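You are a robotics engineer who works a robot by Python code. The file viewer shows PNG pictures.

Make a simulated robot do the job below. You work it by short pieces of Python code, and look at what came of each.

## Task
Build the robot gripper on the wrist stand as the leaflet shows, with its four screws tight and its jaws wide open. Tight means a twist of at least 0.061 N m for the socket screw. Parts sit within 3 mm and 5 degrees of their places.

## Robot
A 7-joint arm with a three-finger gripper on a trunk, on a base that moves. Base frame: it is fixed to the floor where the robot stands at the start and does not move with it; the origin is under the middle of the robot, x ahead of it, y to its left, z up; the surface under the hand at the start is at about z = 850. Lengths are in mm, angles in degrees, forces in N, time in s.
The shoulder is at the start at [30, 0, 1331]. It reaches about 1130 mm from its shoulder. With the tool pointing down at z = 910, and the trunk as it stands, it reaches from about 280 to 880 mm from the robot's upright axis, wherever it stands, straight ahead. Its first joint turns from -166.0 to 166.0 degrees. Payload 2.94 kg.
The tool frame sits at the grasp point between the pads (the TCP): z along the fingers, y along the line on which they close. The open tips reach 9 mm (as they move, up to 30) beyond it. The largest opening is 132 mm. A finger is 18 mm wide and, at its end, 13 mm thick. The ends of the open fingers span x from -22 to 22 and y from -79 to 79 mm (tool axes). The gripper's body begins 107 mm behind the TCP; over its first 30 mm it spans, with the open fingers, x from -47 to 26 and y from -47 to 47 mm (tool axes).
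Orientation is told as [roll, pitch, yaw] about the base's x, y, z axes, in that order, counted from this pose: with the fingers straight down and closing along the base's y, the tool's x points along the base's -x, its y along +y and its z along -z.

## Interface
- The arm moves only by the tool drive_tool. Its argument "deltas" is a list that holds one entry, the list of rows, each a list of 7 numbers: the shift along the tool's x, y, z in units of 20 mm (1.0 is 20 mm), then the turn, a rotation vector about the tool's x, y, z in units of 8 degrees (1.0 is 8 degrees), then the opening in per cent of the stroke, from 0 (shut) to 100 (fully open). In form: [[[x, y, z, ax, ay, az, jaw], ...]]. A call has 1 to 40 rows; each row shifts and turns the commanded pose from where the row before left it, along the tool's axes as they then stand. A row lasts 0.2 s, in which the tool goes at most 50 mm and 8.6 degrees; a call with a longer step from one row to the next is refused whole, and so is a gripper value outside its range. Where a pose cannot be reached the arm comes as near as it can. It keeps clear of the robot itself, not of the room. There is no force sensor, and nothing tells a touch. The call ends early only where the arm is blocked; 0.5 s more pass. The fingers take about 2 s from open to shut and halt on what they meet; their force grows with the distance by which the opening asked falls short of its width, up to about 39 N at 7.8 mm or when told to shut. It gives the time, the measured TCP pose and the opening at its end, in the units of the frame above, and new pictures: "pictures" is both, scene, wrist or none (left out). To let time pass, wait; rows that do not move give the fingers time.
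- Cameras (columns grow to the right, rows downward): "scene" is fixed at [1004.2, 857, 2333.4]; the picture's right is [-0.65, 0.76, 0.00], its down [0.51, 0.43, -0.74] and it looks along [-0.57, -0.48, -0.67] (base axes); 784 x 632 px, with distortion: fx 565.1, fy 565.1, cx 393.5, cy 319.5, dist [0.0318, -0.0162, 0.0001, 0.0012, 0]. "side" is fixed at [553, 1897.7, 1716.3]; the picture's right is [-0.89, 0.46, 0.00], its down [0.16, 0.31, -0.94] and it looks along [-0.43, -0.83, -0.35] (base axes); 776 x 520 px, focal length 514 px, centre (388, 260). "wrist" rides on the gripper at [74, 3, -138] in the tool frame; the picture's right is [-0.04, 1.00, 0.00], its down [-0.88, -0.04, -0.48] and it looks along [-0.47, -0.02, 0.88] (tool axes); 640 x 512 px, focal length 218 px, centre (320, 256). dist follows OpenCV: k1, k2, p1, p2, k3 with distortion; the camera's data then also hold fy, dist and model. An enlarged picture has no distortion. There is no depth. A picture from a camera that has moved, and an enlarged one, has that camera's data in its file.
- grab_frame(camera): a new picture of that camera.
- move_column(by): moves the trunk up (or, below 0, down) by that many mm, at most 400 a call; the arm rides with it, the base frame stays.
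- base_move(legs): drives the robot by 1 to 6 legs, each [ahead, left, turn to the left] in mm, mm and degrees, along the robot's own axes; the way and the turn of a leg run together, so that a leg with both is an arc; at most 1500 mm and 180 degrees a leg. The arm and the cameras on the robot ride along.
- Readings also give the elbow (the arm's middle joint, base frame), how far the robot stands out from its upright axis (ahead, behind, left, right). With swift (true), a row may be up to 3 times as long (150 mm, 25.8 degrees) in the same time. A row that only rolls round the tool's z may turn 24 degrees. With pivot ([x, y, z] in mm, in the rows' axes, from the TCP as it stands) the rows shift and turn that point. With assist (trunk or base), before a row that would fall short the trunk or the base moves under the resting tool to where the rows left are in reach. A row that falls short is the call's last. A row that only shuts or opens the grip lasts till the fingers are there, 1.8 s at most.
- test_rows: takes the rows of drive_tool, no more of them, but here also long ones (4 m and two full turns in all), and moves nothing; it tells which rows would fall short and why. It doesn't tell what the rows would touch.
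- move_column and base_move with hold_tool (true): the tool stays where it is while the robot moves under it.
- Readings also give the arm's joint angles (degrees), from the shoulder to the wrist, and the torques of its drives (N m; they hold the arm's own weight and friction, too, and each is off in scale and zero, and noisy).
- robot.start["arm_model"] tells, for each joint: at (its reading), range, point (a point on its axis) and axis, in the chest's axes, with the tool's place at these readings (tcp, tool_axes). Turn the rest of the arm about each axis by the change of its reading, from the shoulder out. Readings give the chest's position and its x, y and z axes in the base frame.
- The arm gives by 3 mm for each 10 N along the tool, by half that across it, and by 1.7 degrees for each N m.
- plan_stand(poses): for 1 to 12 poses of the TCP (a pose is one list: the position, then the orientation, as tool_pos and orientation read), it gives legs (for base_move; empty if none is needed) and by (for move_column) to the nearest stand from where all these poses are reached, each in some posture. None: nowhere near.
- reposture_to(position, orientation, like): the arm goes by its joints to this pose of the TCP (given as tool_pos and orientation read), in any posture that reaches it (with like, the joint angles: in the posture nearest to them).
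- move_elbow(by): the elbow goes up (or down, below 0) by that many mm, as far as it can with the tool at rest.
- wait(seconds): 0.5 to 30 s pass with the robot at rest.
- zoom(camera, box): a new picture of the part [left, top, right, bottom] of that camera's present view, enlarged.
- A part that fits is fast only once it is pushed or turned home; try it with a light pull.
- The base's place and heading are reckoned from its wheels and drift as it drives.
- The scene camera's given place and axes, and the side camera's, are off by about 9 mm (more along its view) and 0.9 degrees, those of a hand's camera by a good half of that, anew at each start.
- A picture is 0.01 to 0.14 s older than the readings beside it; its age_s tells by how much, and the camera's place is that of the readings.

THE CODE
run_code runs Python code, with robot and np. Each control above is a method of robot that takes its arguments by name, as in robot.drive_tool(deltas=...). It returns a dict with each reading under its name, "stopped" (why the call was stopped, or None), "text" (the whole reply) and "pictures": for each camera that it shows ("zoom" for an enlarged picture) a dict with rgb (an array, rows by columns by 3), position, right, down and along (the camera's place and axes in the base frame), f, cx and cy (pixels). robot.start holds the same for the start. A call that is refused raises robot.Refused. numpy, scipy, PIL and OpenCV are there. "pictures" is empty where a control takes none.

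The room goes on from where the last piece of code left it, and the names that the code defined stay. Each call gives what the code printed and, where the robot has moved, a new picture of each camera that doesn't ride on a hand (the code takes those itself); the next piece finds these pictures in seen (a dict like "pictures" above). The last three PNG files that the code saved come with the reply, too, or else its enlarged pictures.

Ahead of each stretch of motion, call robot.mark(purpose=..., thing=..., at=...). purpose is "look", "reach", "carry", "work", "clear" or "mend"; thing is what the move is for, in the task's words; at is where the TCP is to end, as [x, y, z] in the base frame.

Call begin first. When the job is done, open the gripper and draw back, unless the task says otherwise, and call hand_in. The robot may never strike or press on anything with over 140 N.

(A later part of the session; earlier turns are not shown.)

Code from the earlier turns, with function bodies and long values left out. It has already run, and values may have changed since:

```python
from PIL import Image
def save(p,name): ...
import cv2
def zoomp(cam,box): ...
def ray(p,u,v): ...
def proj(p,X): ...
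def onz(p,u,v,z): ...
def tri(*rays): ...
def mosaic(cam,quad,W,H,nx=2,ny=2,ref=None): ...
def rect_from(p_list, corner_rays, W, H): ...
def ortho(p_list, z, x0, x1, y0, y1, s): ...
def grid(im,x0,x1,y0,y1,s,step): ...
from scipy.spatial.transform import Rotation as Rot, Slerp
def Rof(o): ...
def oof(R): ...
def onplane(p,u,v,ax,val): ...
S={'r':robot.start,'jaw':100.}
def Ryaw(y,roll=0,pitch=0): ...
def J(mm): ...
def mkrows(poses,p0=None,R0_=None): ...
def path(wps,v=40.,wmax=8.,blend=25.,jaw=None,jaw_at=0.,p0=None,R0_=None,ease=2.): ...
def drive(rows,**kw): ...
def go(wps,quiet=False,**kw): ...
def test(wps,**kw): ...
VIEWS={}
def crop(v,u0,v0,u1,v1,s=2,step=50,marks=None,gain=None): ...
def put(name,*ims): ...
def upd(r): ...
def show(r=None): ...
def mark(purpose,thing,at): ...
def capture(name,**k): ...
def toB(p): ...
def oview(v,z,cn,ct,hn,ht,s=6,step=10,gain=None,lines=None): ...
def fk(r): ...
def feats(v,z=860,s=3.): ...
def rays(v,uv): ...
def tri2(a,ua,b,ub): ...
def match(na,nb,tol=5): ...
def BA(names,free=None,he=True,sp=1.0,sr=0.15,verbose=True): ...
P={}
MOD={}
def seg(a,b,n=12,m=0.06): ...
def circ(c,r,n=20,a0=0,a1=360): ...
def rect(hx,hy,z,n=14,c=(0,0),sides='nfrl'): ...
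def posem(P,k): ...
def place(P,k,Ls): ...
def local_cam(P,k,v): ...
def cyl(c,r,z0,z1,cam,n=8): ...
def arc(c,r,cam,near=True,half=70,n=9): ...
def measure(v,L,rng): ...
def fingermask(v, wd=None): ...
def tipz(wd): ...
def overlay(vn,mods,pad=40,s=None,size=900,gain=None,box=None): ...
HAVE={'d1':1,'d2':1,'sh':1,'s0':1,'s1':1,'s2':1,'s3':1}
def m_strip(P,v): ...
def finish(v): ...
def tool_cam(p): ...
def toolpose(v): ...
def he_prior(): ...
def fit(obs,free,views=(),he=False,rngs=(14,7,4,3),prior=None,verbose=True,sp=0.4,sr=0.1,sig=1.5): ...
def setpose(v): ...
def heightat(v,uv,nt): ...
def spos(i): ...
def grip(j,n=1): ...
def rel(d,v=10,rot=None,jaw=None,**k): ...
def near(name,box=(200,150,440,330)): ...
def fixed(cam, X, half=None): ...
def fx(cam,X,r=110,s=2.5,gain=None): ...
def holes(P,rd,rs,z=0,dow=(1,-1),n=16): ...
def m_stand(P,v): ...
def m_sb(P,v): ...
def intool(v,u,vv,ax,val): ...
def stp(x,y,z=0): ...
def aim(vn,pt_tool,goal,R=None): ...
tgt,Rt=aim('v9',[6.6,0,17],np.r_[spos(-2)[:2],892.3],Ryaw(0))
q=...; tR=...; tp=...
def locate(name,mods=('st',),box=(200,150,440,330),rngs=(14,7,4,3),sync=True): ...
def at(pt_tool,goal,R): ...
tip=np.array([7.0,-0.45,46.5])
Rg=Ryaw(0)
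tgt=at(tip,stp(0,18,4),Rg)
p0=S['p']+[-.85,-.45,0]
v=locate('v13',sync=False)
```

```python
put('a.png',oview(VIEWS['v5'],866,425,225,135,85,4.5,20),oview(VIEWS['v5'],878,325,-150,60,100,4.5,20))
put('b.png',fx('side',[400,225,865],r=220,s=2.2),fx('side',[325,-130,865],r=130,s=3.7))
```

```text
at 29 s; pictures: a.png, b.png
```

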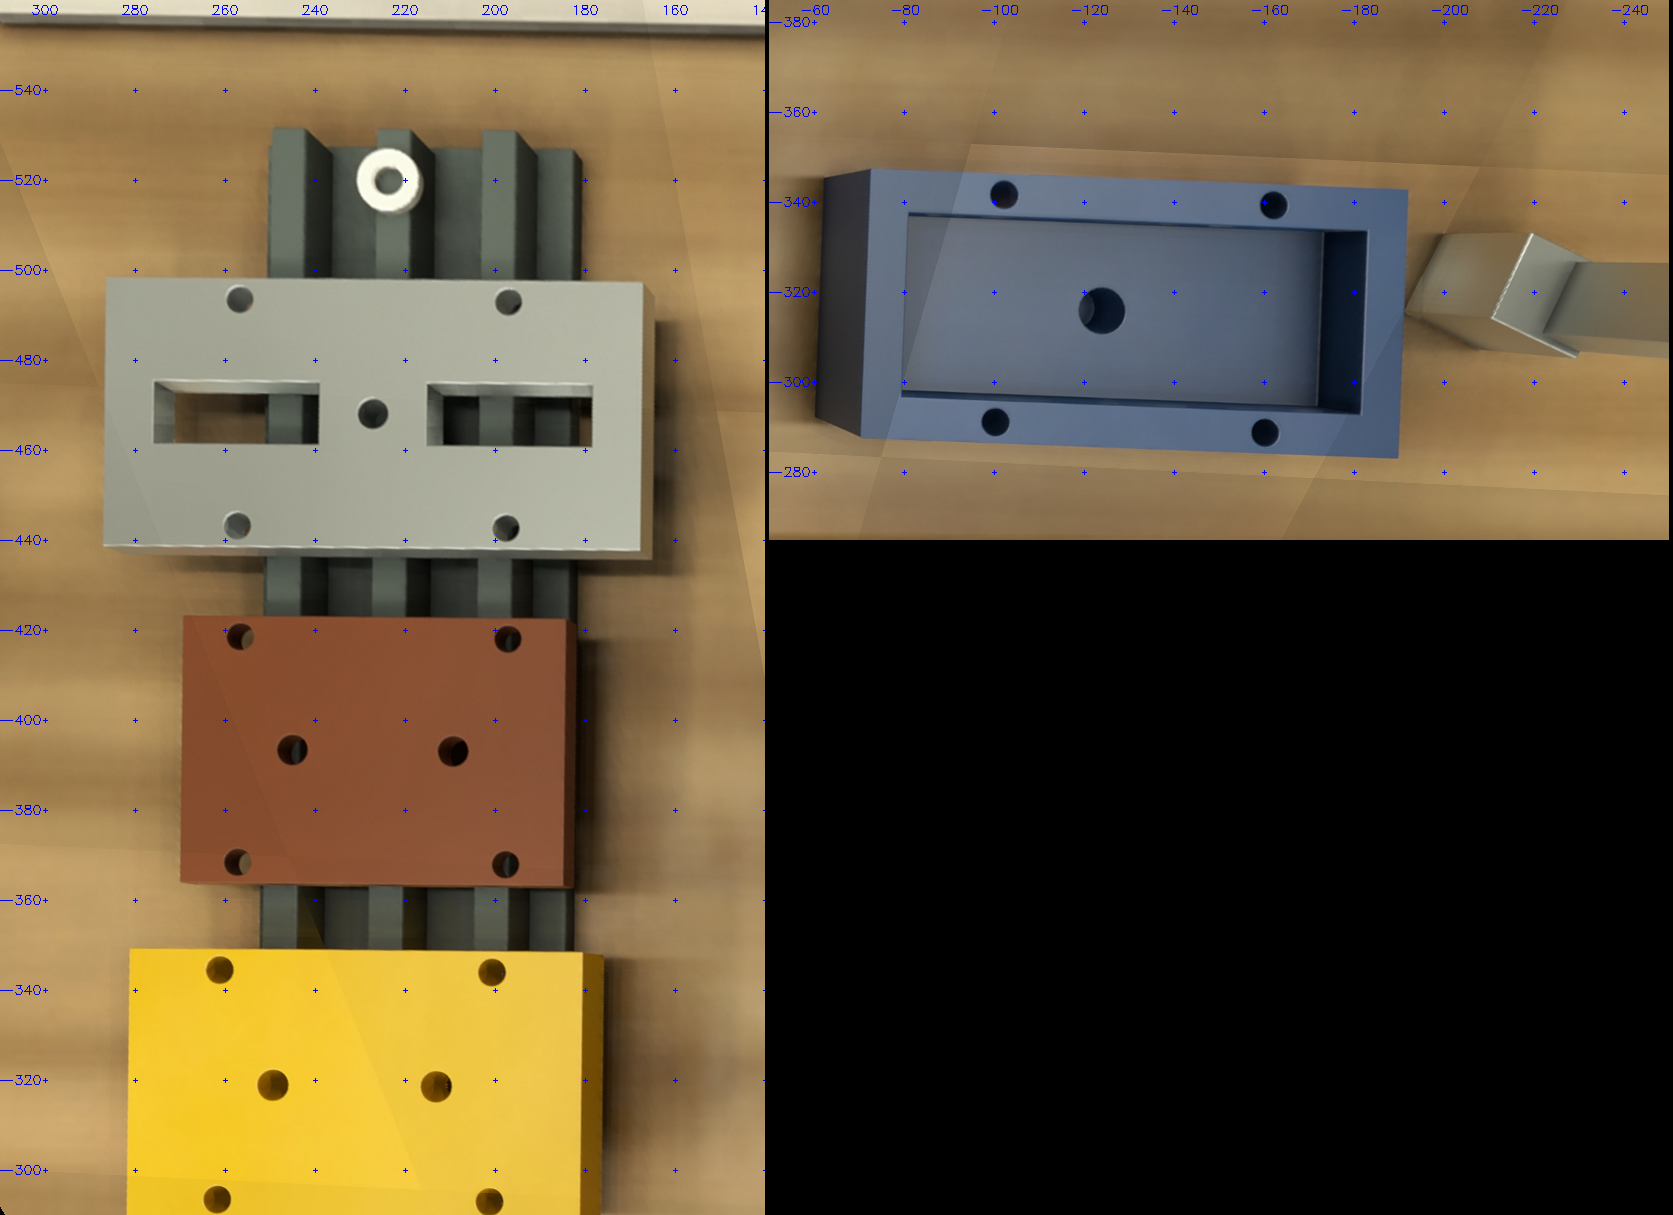

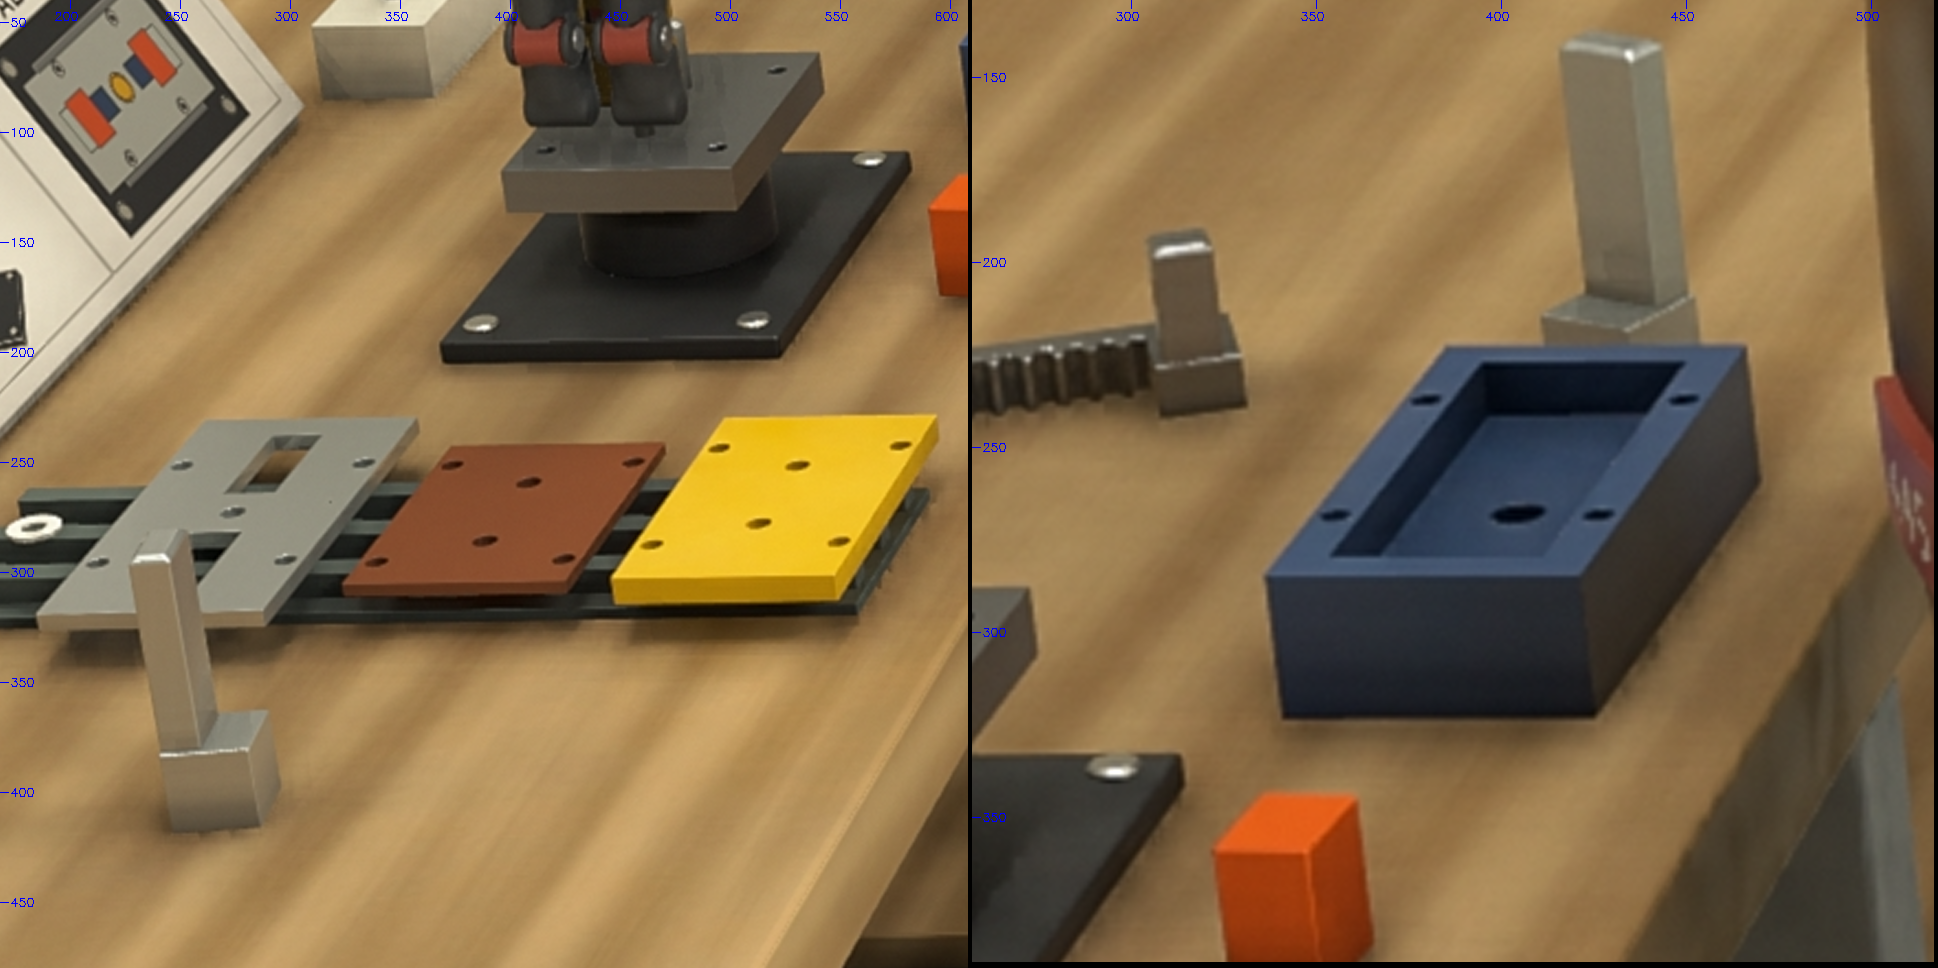

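```python
P.update({'ye.n':319,'ye.t':230,'ye.z':868,'ye.a':-.5,'ye.W':60,'ye.L':100,'ye.h':8,'br.n':393.3,'br.t':228,'br.z':864.5,'br.a':-.5,'br.W':60,'br.L':86,'br.h':4,
 'co.n':468.5,'co.t':227.7,'co.z':865.5,'co.a':-.5,'co.W':60,'co.L':120,'co.h':5,'ho.n':315.2,'ho.t':-131.3,'ho.z':877.5,'ho.a':-2.3,'ho.W':60,'ho.L':120,'ho.h':28,'ho.w':41,'ho.l':102,'ho.d':12,'ho.r':5.2,
 'pl.rd':3.4,'pl.rs':3.0,'co.r':3.3,'co.sw':14,'co.s0':12,'co.s1':49})
def bottoms(hx,hy,h,cam,n=12):
    s=''
    if cam[0]<-hx-8: s+='n'
    if cam[0]>hx+8: s+='f'
    if cam[1]<-hy-8: s+='r'
    if cam[1]>hy+8: s+='l'
    return rect(hx,hy,-h,n,sides=s)
def mk_plate(k,bot=True):
    def m(P,v):
        hx,hy=P[k+'.W']/2,P[k+'.L']/2
        return place(P,k,rect(hx,hy,0,20)+holes(P,P['pl.rd'],P['pl.rs'])+(bottoms(hx,hy,P[k+'.h'],local_cam(P,k,v)) if bot else []))
    return m
MOD['ye']=mk_plate('ye',0);MOD['br']=mk_plate('br',0);MOD['yeb']=mk_plate('ye');MOD['brb']=mk_plate('br')
def m_co(P,v):
    hx,hy=P['co.W']/2,P['co.L']/2; Ls=rect(hx,hy,0,20)+holes(P,0,P['pl.rs'],dow=())+[circ([0,0,0],P['co.r'],16)]
    for s in (1,-1): Ls+=rect(P['co.sw']/2,(P['co.s1']-P['co.s0'])/2,0,8,c=(0,s*(P['co.s1']+P['co.s0'])/2))
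    return place(P,'co',Ls)
def m_ho(P,v):
    hx,hy=P['ho.W']/2,P['ho.L']/2
    return place(P,'ho',rect(hx,hy,0,20)+holes(P,0,P['pl.rs'],dow=())+rect(P['ho.w']/2,P['ho.l']/2,0,16))
def m_hob(P,v):
    hx,hy=P['ho.W']/2,P['ho.L']/2
    return place(P,'ho',[circ([0,0,-P['ho.d']],P['ho.r'],20)]+bottoms(hx,hy,P['ho.h'],local_cam(P,'ho',v)))
MOD['co']=m_co;MOD['ho']=m_ho;MOD['hob']=m_hob
upd(S['r']); v=capture('v14',box=(0,0,640,330)); v['corr']=VIEWS['v13']['corr'].copy(); setpose(v)
for k in ('ye','br','co','ho'):
    fit([('v5',k)],[k+'.'+a for a in ('n','t','a','z','W','L')],rngs=(14,8,4),verbose=False)
fr=[k+'.'+a for k in ('ye','br','co','ho') for a in ('n','t','a','z','W','L')]+['pl.rd','pl.rs','co.r','co.sw','co.s0','co.s1','ho.w','ho.l','h.sx','st.W','st.L']
fit([(n,k) for n in ('v5','v14') for k in ('ye','br','co','ho','st')],fr,views=['v14'],rngs=(14,8,4,3),sig=.7,sp=1.2,sr=.2)
fit([(n,k) for n in ('v5','v14') for k in ('yeb','brb','hob')],['ye.h','br.h','ho.h','ho.d','ho.r'],rngs=(14,8,4,3),sig=.7)
put('a.png',overlay('v14',['yeb','brb','co'],size=800),overlay('v14',['ho','hob'],size=800))
```

```text
ye.n=318.86(0.01) ye.t=229.67(0.07) ye.a=-0.54(0.01) ye.z=867.97(0.08) ye.W=59.93(0.03) ye.L=99.92(0.04) br.n=393.84(0.03) br.t=229.06(0.08) br.a=-0.55(0.02) br.z=863.69(0.10) br.W=59.91(0.04) br.L=85.88(0.05) co.n=468.82(0.08) co.t=228.29(0.11) co.a=-0.54(0.02) co.z=864.66(0.14) co.W=60.13(0.05) co.L=119.98(0.08) ho.n=315.36(0.01) ho.t=-131.24(0.07) ho.a=-2.22(0.01) ho.z=877.79(0.10) ho.W=59.99(0.03) ho.L=119.68(0.05) pl.rd=3.41(0.01) pl.rs=3.01(0.01) co.r=3.31(0.03) co.sw=13.80(0.04) co.s0=12.04(0.03) co.s1=48.98(0.04) ho.w=41.13(0.03) ho.l=102.42(0.05) h.sx=25.30(0.01) st.W=67.65(0.03) st.L=89.84(0.03)
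  v14 [ 0.17  0.05  0.03  0.8  -1.58  0.2 ]
   v5/ye:176/176,0.15 v5/br:174/176,0.20 v5/co:219/224,0.19 v5/ho:207/208,0.29 v5/st:115/192,0.10 v14/ye:168/176,0.21 v14/br:175/176,0.18 v14/co:205/224,0.21 v14/ho:182/208,0.30 v14/st:122/192,0.22
ye.h=7.90(0.04) br.h=3.91(0.04) ho.h=29.72(0.05) ho.d=11.91(0.03) ho.r=5.37(0.02)
   v5/yeb:188/188,0.16 v5/brb:196/200,0.21 v5/hob:32/32,0.14 v14/yeb:178/188,0.22 v14/brb:197/200,0.17 v14/hob:32/32,0.17
at 29 s; pictures: a.png
```

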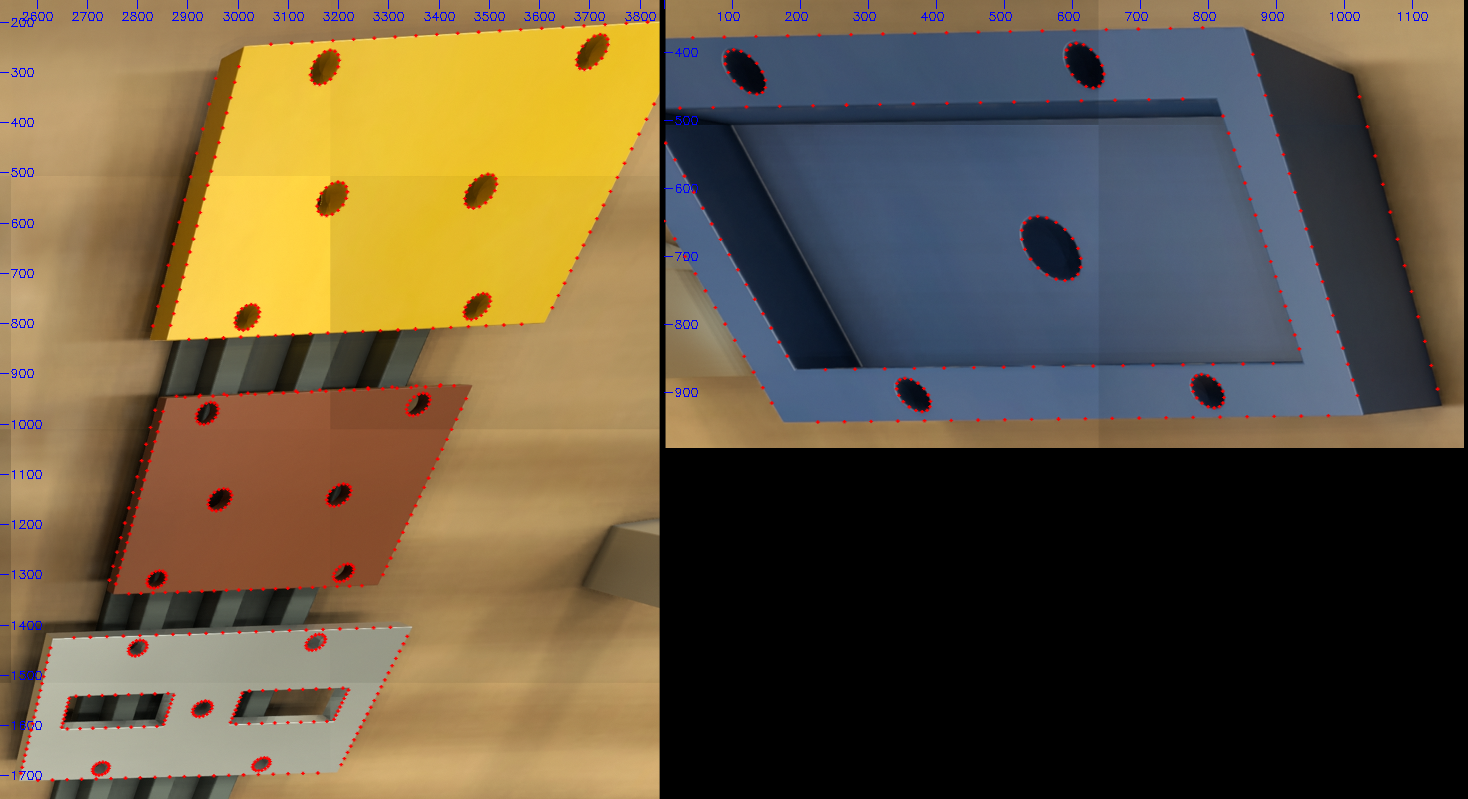

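```python
def tipz(wd): return float(30-65+np.sqrt(65**2-(wd/2-18.2)**2))
def release(up,j):
    # ease off the pressing and open
    drive([[0,0,-up/20,0,0,0,S['jaw']],[0,0,0,0,0,0,j]] if up else [[0,0,0,0,0,0,j]]); show()
def cen(k,dz=0): return np.array([P[k+'.n'],P[k+'.t'],P[k+'.z']+dz])
mark('clear','second dowel pin',S['p']+[0,0,30])
release(4.3,J(22))
Rg=Ryaw(P['ye.a']); pre=cen('ye',45)
mark('reach','yellow plate',pre)
go([(S['p']+[0,0,45],None,25),(pre+[10,-30,50],Rg),(pre,Rg,25)],blend=30,jaw=J(112),jaw_at=.15)
v=locate('v15',('ye','br'),box=(170,110,470,330))
Image.fromarray(cv2.resize(v['rgb'][660:2000,1020:2820],None,fx=.6,fy=.6,interpolation=cv2.INTER_AREA)).save('a.png')
put('b.png',crop(v,1380,1380,1560,1600,3),crop(v,2330,1250,2520,1680,2))
```

```text
t 29.9 B [414.6  47.7 934.7] ori [-0.3 -0.  -0.2] w 22.1 stop None q [19.2, 14.2, 50.6, 105.7, -0.7, 9.4, 5.9] tq [2.34, -25.59, -17.14, -4.75, 0.1, -0.17, -0.18]
t 33.2 B [318.1 229.3 911.8] ori [ 0.1  0.1 -0.6] w 111.7 stop None q [-12.1, 15.0, 53.2, 106.7, 2.8, 4.8, 34.1] tq [2.71, -25.56, -16.3, -3.31, -0.03, -0.35, -0.08]
  err [-0.75 -0.35 -1.17] rows 11
v15 tool [319.58 229.76 913.65] [ 0.33  0.16 -0.39] corr [0.23 0.06 0.21 1.46 0.44 1.85] ['ye 174 pts 0.21', 'br 175 pts 0.21']
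at 33 s; pictures: scene, side, a.png, b.png
```

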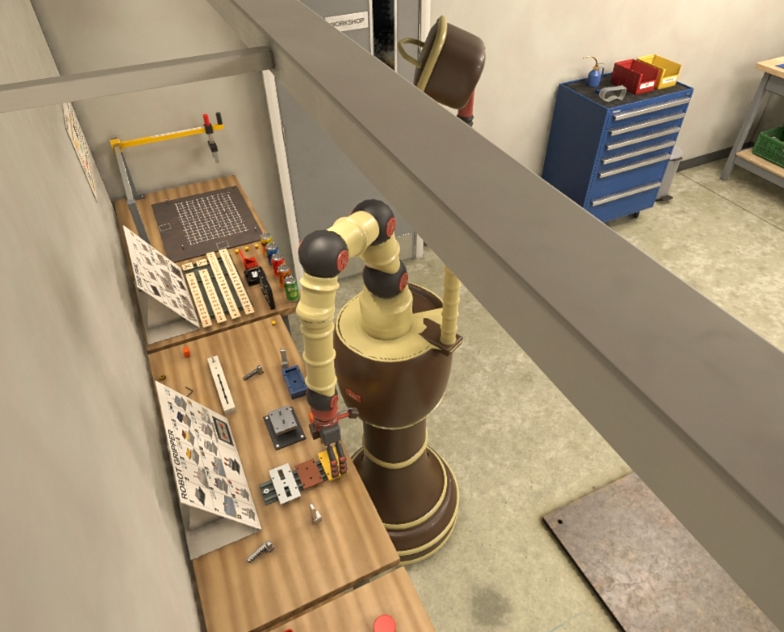

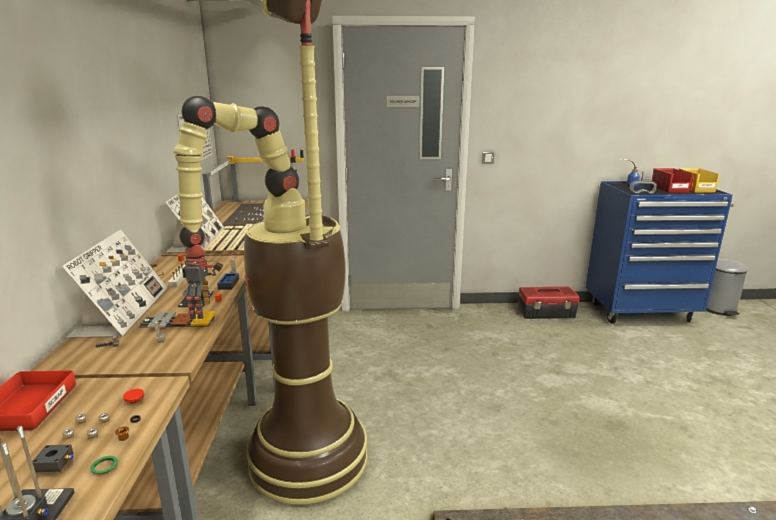

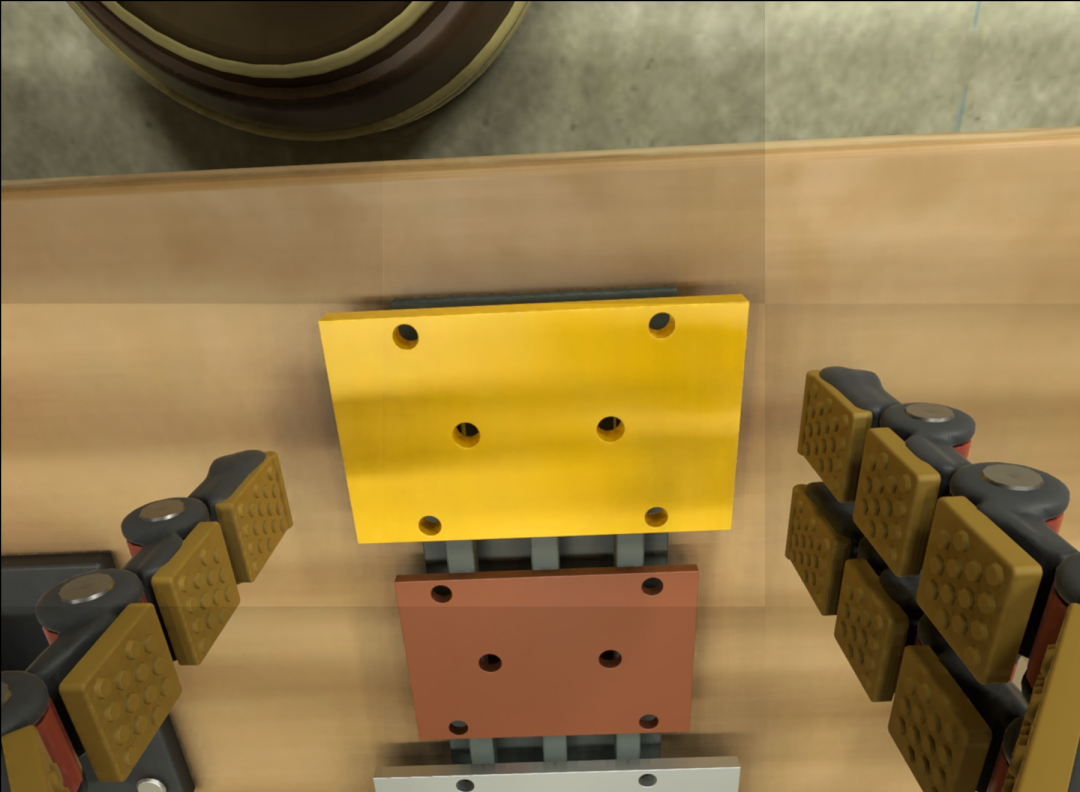

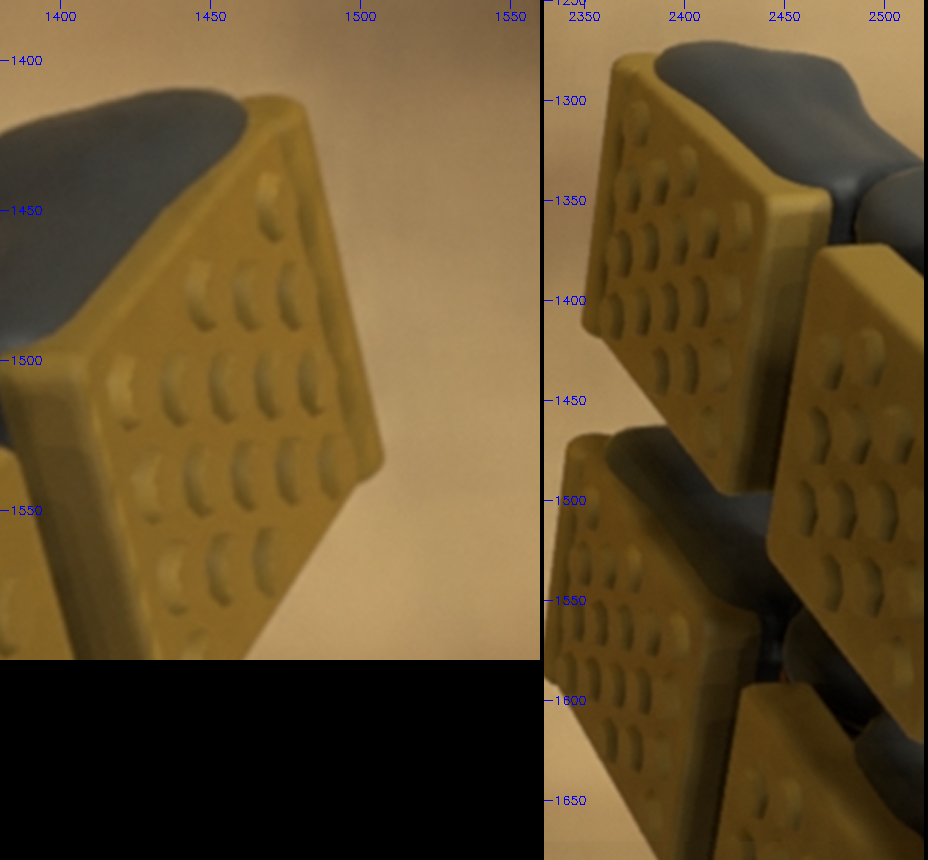

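```python
def thumbz(v,a,b):
    zs=np.arange(0,40,.1); xs=[intool(v,*a,2,z)[0]+intool(v,*b,2,z)[0] for z in zs]; z=zs[np.argmin(np.abs(xs))]; return round(z,1),intool(v,*a,2,z),intool(v,*b,2,z)
print(thumbz(VIEWS['v0'],(1378,1446),(1412,1573)),tipz(131.7))
print(thumbz(VIEWS['v15'],(1481,1413),(1508,1535)),tipz(111.7))
print(thumbz(VIEWS['v1'],(1833,1367),(1842,1486)),tipz(22.1))
print(intool(v,2364,1278,1,55.85),intool(v,2349,1413,1,55.85),intool(v,2341,1469,1,55.85))
```

```text
(np.float64(9.9), array([  9.13, -66.43,   9.9 ]), array([ -9.12, -66.48,   9.9 ])) 9.209472966774904
(np.float64(19.4), array([  9.04, -56.45,  19.4 ]), array([ -9.07, -56.53,  19.4 ])) 17.985634845682462
(np.float64(30.5), array([  9.09, -11.2 ,  30.5 ]), array([ -9.07, -11.36,  30.5 ])) 29.605553166891156
[22.24 55.85 18.94] [ 4.48 55.85 18.55] [-3.78 55.85 19.09]
at 33 s; pictures: none, as the robot has not moved
```

```python
def tipz(wd): return float(30.3-60+np.sqrt(60**2-(wd/2-20.3)**2))
FLIP=Rof([0,0,0])
def inhand(vn,k,mods,guess_pt,guess_R=None,free=('n','t','z','a','rx','ry'),rngs=(14,7,4,3),prior=None):
    """fit part k in view vn; start from its pose in the tool frame; returns pose in tool frame"""
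    v=VIEWS[vn]; tp,tR=toolpose(v); gR=FLIP if guess_R is None else guess_R
    c=tp+tR@np.array(guess_pt,float); e=Rot.from_matrix(tR@gR).as_euler('xyz',degrees=True)
    P.update({k+'.n':c[0],k+'.t':c[1],k+'.z':c[2],k+'.rx':e[0],k+'.ry':e[1],k+'.a':e[2]})
    pr={k+'.'+a:(P[k+'.'+a],s) for a,s in (prior or {}).items()}
    fit([(vn,m) for m in mods],[k+'.'+a for a in free],rngs=rngs,sig=.7,prior=pr)
    R,c=posem(P,k); pt,Rr=tR.T@(c-tp),tR.T@R
    print('in hand',pt,Rot.from_matrix(FLIP.T@Rr).as_euler('xyz',degrees=True)); return pt,Rr
def goal_tool(h,c,a=0,R=None):
    """tool pose that puts the held part (pt,Rr) at c with yaw a, level"""
    Rp=Rot.from_euler('z',a,degrees=True).as_matrix() if R is None else R
    Rt=Rp@h[1].T; return np.array(c,float)-Rt@h[0],Rt
tgt=cen('ye',-10+tipz(100)); Rg=Ryaw(P['ye.a'])
mark('reach','yellow plate',tgt)
go([(tgt,Rg)],v=14); grip(J(88))
over=stp(0,0,21+8+8+12.4)
mark('carry','yellow plate',over)
go([(S['p']+[0,0,15],None,12),(S['p']+[0,0,85],None,30),(over+[0,0,20],Ryaw(P['st.a'])),(over,None,12)],blend=25)
upd(S['r']); v=near('v16',(170,110,470,330))
put('a.png',crop(v,1350,1000,2500,1800,1),fx('side',stp(0,0,25),r=90,s=4))
```

```text
t 34.7 B [317.5 228.3 880.5] ori [-0.2 -0.3 -0.6] w 111.7 stop None q [-12.5, 17.4, 57.1, 102.4, -5.0, 2.8, 42.3] tq [2.32, -25.65, -16.21, -3.31, 0.11, -0.23, -0.2]
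  err [-1.37 -1.4   0.09] rows 5
t 35.6 B [317.4 228.2 881.1] ori [-0.3 -0.3 -0.6] w 100.2 stop None q [-12.5, 17.1, 57.4, 102.2, -5.7, 3.2, 43.1] tq [2.87, -24.2, -15.65, -2.85, 0.01, -0.27, -0.16]
t 39.3 B [407.6  28.  947.4] ori [ 0.1  0.1 -0.5] w 100.2 stop None q [22.0, 11.3, 50.6, 107.6, 0.7, 10.4, 2.1] tq [2.44, -25.48, -17.06, -4.75, 0.1, -0.28, -0.22]
  err [ 0.5  -0.82 -1.5 ] rows 13
at 39 s; pictures: scene, side, a.png
```

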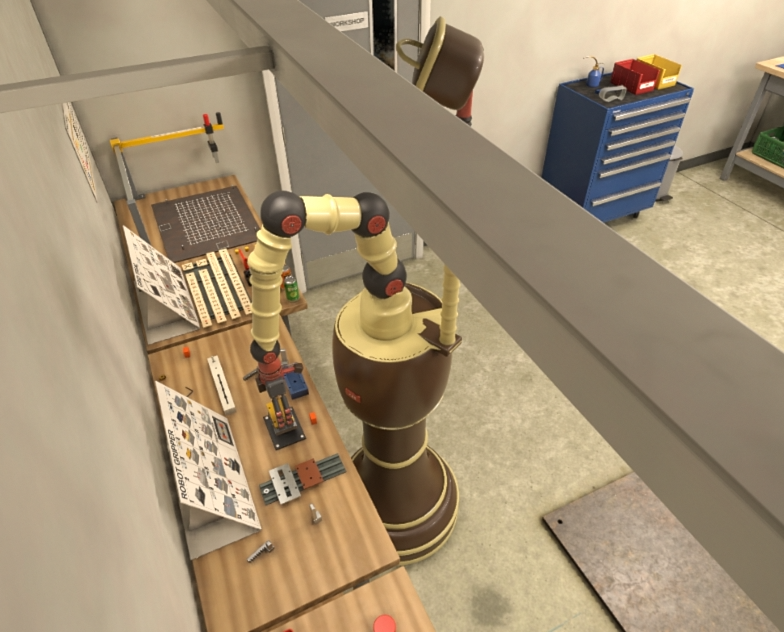

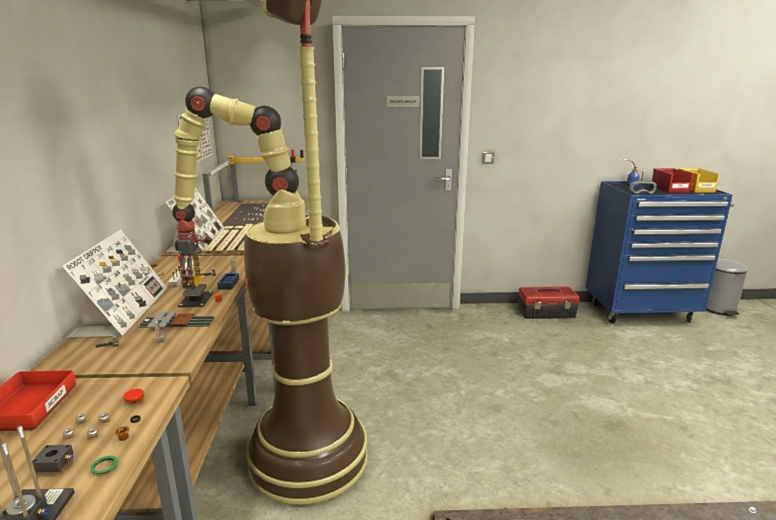

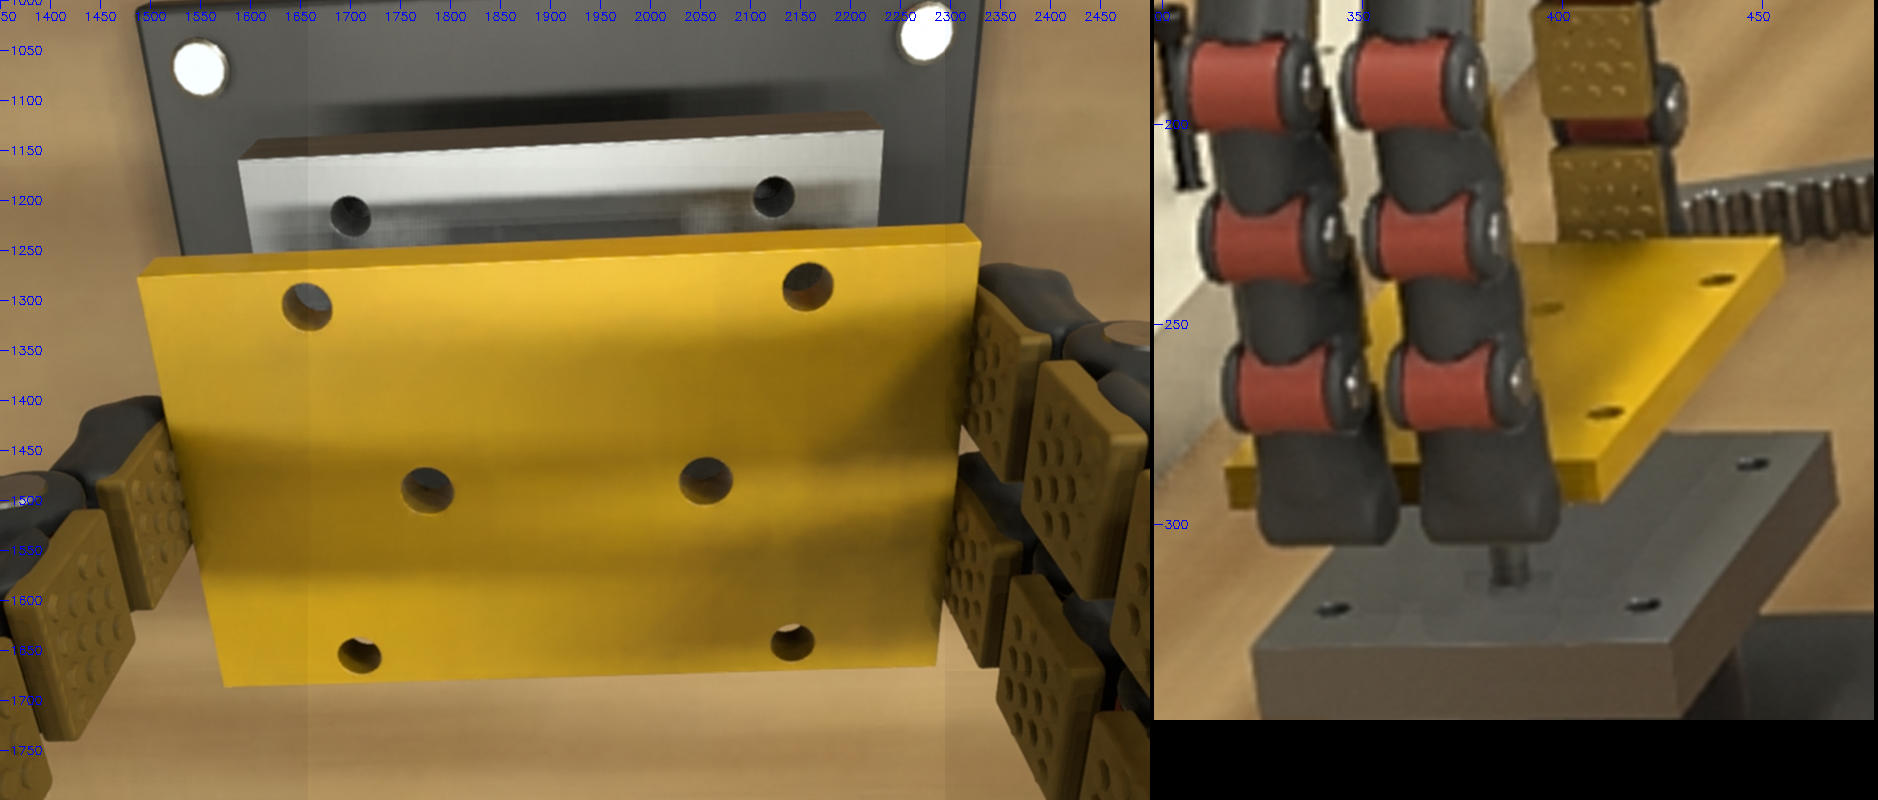

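```python
P.update({'sb.hx':49.8,'sb.hy':69.8,'sb.z':-45,'sb.bx':40.7,'sb.by':60.7,'sb.r':4.9,'sb.bz':-44.5,'sb.n':0.,'sb.t':0.})
def m_sb(P,v):
    hx,hy,z=P['sb.hx'],P['sb.hy'],P['sb.z']
    Ls=[seg([-hx,s*hy,z],[0,s*hy,z],10) for s in (1,-1)]+[seg([-hx-P.get('sb.e',0),-hy,z-5],[-hx-P.get('sb.e',0),hy,z-5],24)]
    Ls+=[circ([-P['sb.bx'],b*P['sb.by'],P['sb.bz']],P['sb.r'],18) for b in (1,-1)]
    return place(P,'st',[L+[P['sb.n'],P['sb.t'],0] for L in Ls])
MOD['sb']=m_sb
vs=['v5','v6','v8','v12','v14']
fit([(n,'sb') for n in vs],['sb.hy','sb.e','sb.bx','sb.by','sb.r','sb.bz','sb.z','sb.t'],rngs=(8,5,3),sig=.7)
def addmask(v,pts):
    q=proj(v,np.array(pts,float))/8
    m=np.zeros_like(v['mask']); cv2.fillConvexPoly(m,cv2.convexHull(np.round(q).astype(np.int32)),1); v['mask']|=cv2.dilate(m,np.ones((3,3)))
def boxpts(c,R,hx,hy,z0,z1): return [np.array(c)+R@np.array([a*hx,b*hy,z]) for a in (1,-1) for b in (1,-1) for z in (z0,z1)]
def relocate(name,mods,held=None,extra=(),rngs=(14,7,4,3),sync=True):
    v=VIEWS[name]; fingermask(v)
    if held is not None:
        tp,tR=toolpose(v); addmask(v,boxpts(tp+tR@held[0],tR@FLIP,*held[1:]))
    for e in extra: addmask(v,e)
    fit([(name,m) for m in mods],[],views=[name],rngs=rngs,sp=1.2,sr=.15,sig=.7); tp,tR=toolpose(v); print(name,'tool',tp,oof(tR))
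    v['mask']=v['mask']*0
    if sync: S['p'],S['R']=tp,tR
    return v
v=relocate('v16',('st','sb'),held=([0,0,12.4],31,51,-9,1))
hy_=inhand('v16','ye',['yeb'],[0,0,12.4])
print('plate',cen('ye')-stp(0,0),P['ye.a']-P['st.a'])
put('a.png',overlay('v16',['st','sb','yeb'],size=1000))
```

```text
sb.hy=69.83(0.05) sb.e=0.33(0.02) sb.bx=40.54(0.03) sb.by=60.18(0.07) sb.r=4.45(0.01) sb.bz=-42.30(0.25) sb.z=-44.74(0.17) sb.t=-0.04(0.01)
   v5/sb:69/80,0.26 v6/sb:68/80,0.36 v8/sb:67/80,0.69 v12/sb:72/80,0.33 v14/sb:70/80,0.36

  v16 [ 0.04  0.11 -0.02  0.5   0.64 -0.01]
   v16/st:48/192,0.20 v16/sb:69/80,0.14
v16 tool [408.09  28.65 947.39] [ 0.14  0.21 -0.52]
ye.n=409.35(0.02) ye.t=28.45(0.02) ye.z=933.32(0.04) ye.a=-0.54(0.03) ye.rx=0.64(0.06) ye.ry=0.55(0.06)
   v16/yeb:179/188,0.21
in hand [-1.31 -0.23 14.07] [ 0.5   0.34 -0.03]
plate [ 2.26 -0.38 33.82] -0.005561312605947499
at 39 s; pictures: a.png
```

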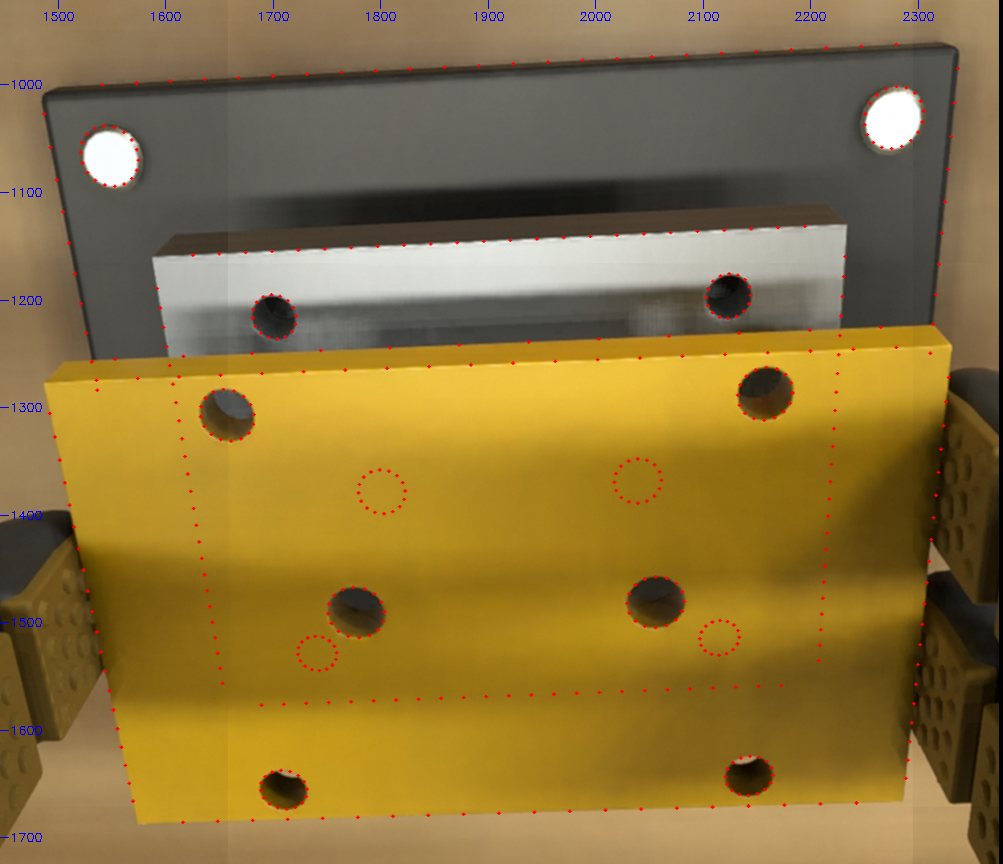

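```python
p1,Rg=goal_tool(hy_,stp(0,0,31),P['st.a'])
mark('carry','yellow plate',p1+[0,0,-23])
go([(p1,Rg,3),(p1+[0,0,-9],Rg,4)],blend=1,ease=1)
def check(name,k,mods,h,refs=('st','sb'),dims=None,box=(170,110,470,330),sync=True,**kw):
    upd(S['r']); near(name,box)
    relocate(name,refs,held=(h[0],)+tuple(dims),sync=sync)
    hh=inhand(name,k,mods,h[0],h[1],**kw); print('  part-stand',cen(k)-stp(0,0),'yaw',round(P[k+'.a']-P['st.a'],2)); return hh
hy_=check('v17','ye',['yeb'],hy_,dims=(31,51,-9,1))
put('a.png',crop(VIEWS['v17'],1400,1100,2400,1750,.8))
```

```text
t 40.7 B [404.8  29.3 934.2] ori [-0.1 -0.3 -0.5] w 100.2 stop None q [21.9, 12.4, 51.6, 107.1, -0.7, 8.5, 3.6] tq [2.61, -25.38, -16.85, -4.58, -0.04, -0.31, -0.09]
  err [-0.88  0.09 -1.36] rows 5

  v17 [ 0.03  0.14 -0.02  0.36 -0.2   1.57]
   v17/st:25/192,0.13 v17/sb:67/80,0.12
v17 tool [405.17  29.08 935.77] [-0.08 -0.16 -0.52]
ye.n=406.50(0.02) ye.t=28.82(0.02) ye.z=921.73(0.04) ye.a=-0.55(0.03) ye.rx=0.41(0.06) ye.ry=0.20(0.06)
   v17/yeb:181/188,0.21
in hand [-1.29 -0.23 14.03] [ 0.48  0.36 -0.03]
  part-stand [-0.58 -0.01 22.24] yaw -0.01
at 41 s; pictures: scene, side, a.png
```

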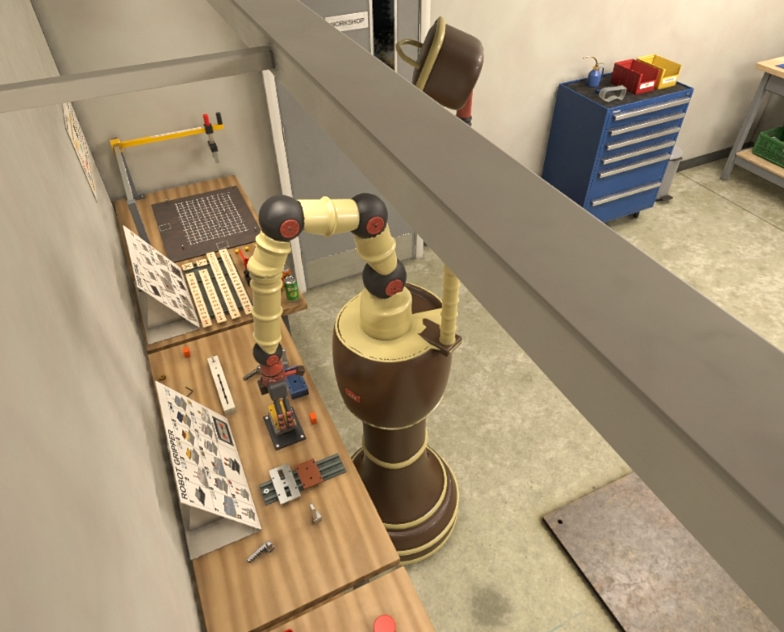

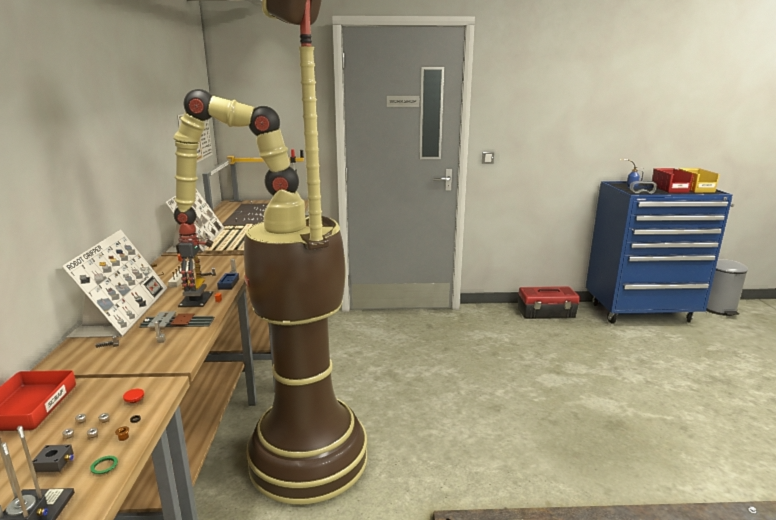

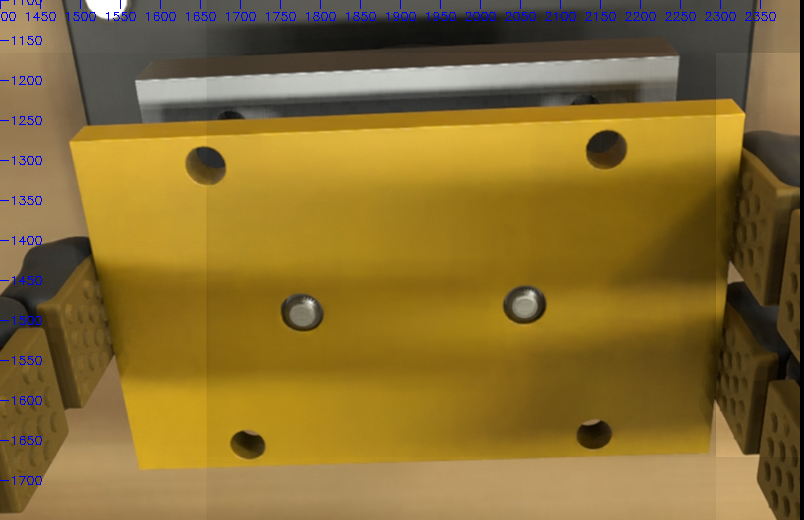

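```python
rel([0.4,0,-17],v=6,ease=1)
hy_=check('v18','ye',['yeb'],hy_,dims=(31,51,-9,1))
if P['ye.z']-P['st.z']<9:
    mark('clear','yellow plate',S['p']+[0,0,30])
    release(2,J(110))
    Rg=Ryaw(P['br.a']); pre=cen('br',45)
    mark('reach','brown plate',pre)
    go([(S['p']+[0,0,45],None,25),(pre+[0,-30,45],Rg),(pre,Rg,25)],blend=30,jaw=J(98),jaw_at=.4)
    v=locate('v19',('br','co'),box=(200,150,440,330))
put('a.png',fx('side',stp(0,0,10),r=90,s=3.5),crop(VIEWS['v19'],1400,1100,2500,1750,.8))
```

```text
t 41.6 B [404.8  29.7 922.1] ori [-0.5 -0.1 -0.5] w 100.2 stop None q [21.6, 14.3, 52.5, 105.5, -3.2, 7.4, 6.3] tq [2.24, -22.12, -14.8, -4.5, 0.46, -0.42, -0.42]
  err [-0.74  0.65  3.33] rows 4

  v18 [ 0.07 -0.02 -0.07  0.9  -0.41 -0.54]
   v18/st:24/192,0.17 v18/sb:65/80,0.14
v18 tool [405.73  29.32 921.56] [-0.43 -0.12 -0.57]
ye.n=407.05(0.02) ye.t=28.99(0.02) ye.z=907.62(0.05) ye.a=-0.61(0.03) ye.rx=-0.06(0.07) ye.ry=0.19(0.06)
   v18/yeb:167/188,0.28
in hand [-1.29 -0.21 13.94] [ 0.38  0.31 -0.04]
  part-stand [-0.03  0.16  8.13] yaw -0.07
t 42.5 B [403.8  28.7 920.9] ori [-0.4  0.  -0.5] w 110.4 stop None q [21.6, 14.3, 52.5, 105.6, -3.0, 7.4, 6.1] tq [3.0, -25.52, -16.37, -3.89, 0.13, -0.16, -0.23]
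t 45.6 B [395.9 228.7 907.4] ori [-0.1 -0.2 -0.4] w 98.1 stop None q [-6.2, 19.5, 50.9, 98.2, -1.1, 10.8, 31.9] tq [2.75, -27.96, -17.53, -5.29, 0.1, -0.37, -0.17]
  err [ 2.03 -0.39 -1.29] rows 11
v19 tool [396.1  230.03 907.47] [-0.07 -0.41 -0.42] corr [ 0.03 -0.21 -0.02  0.22  1.36  0.07] ['br 172 pts 0.27', 'co 204 pts 0.23']
at 46 s; pictures: scene, side, a.png
```

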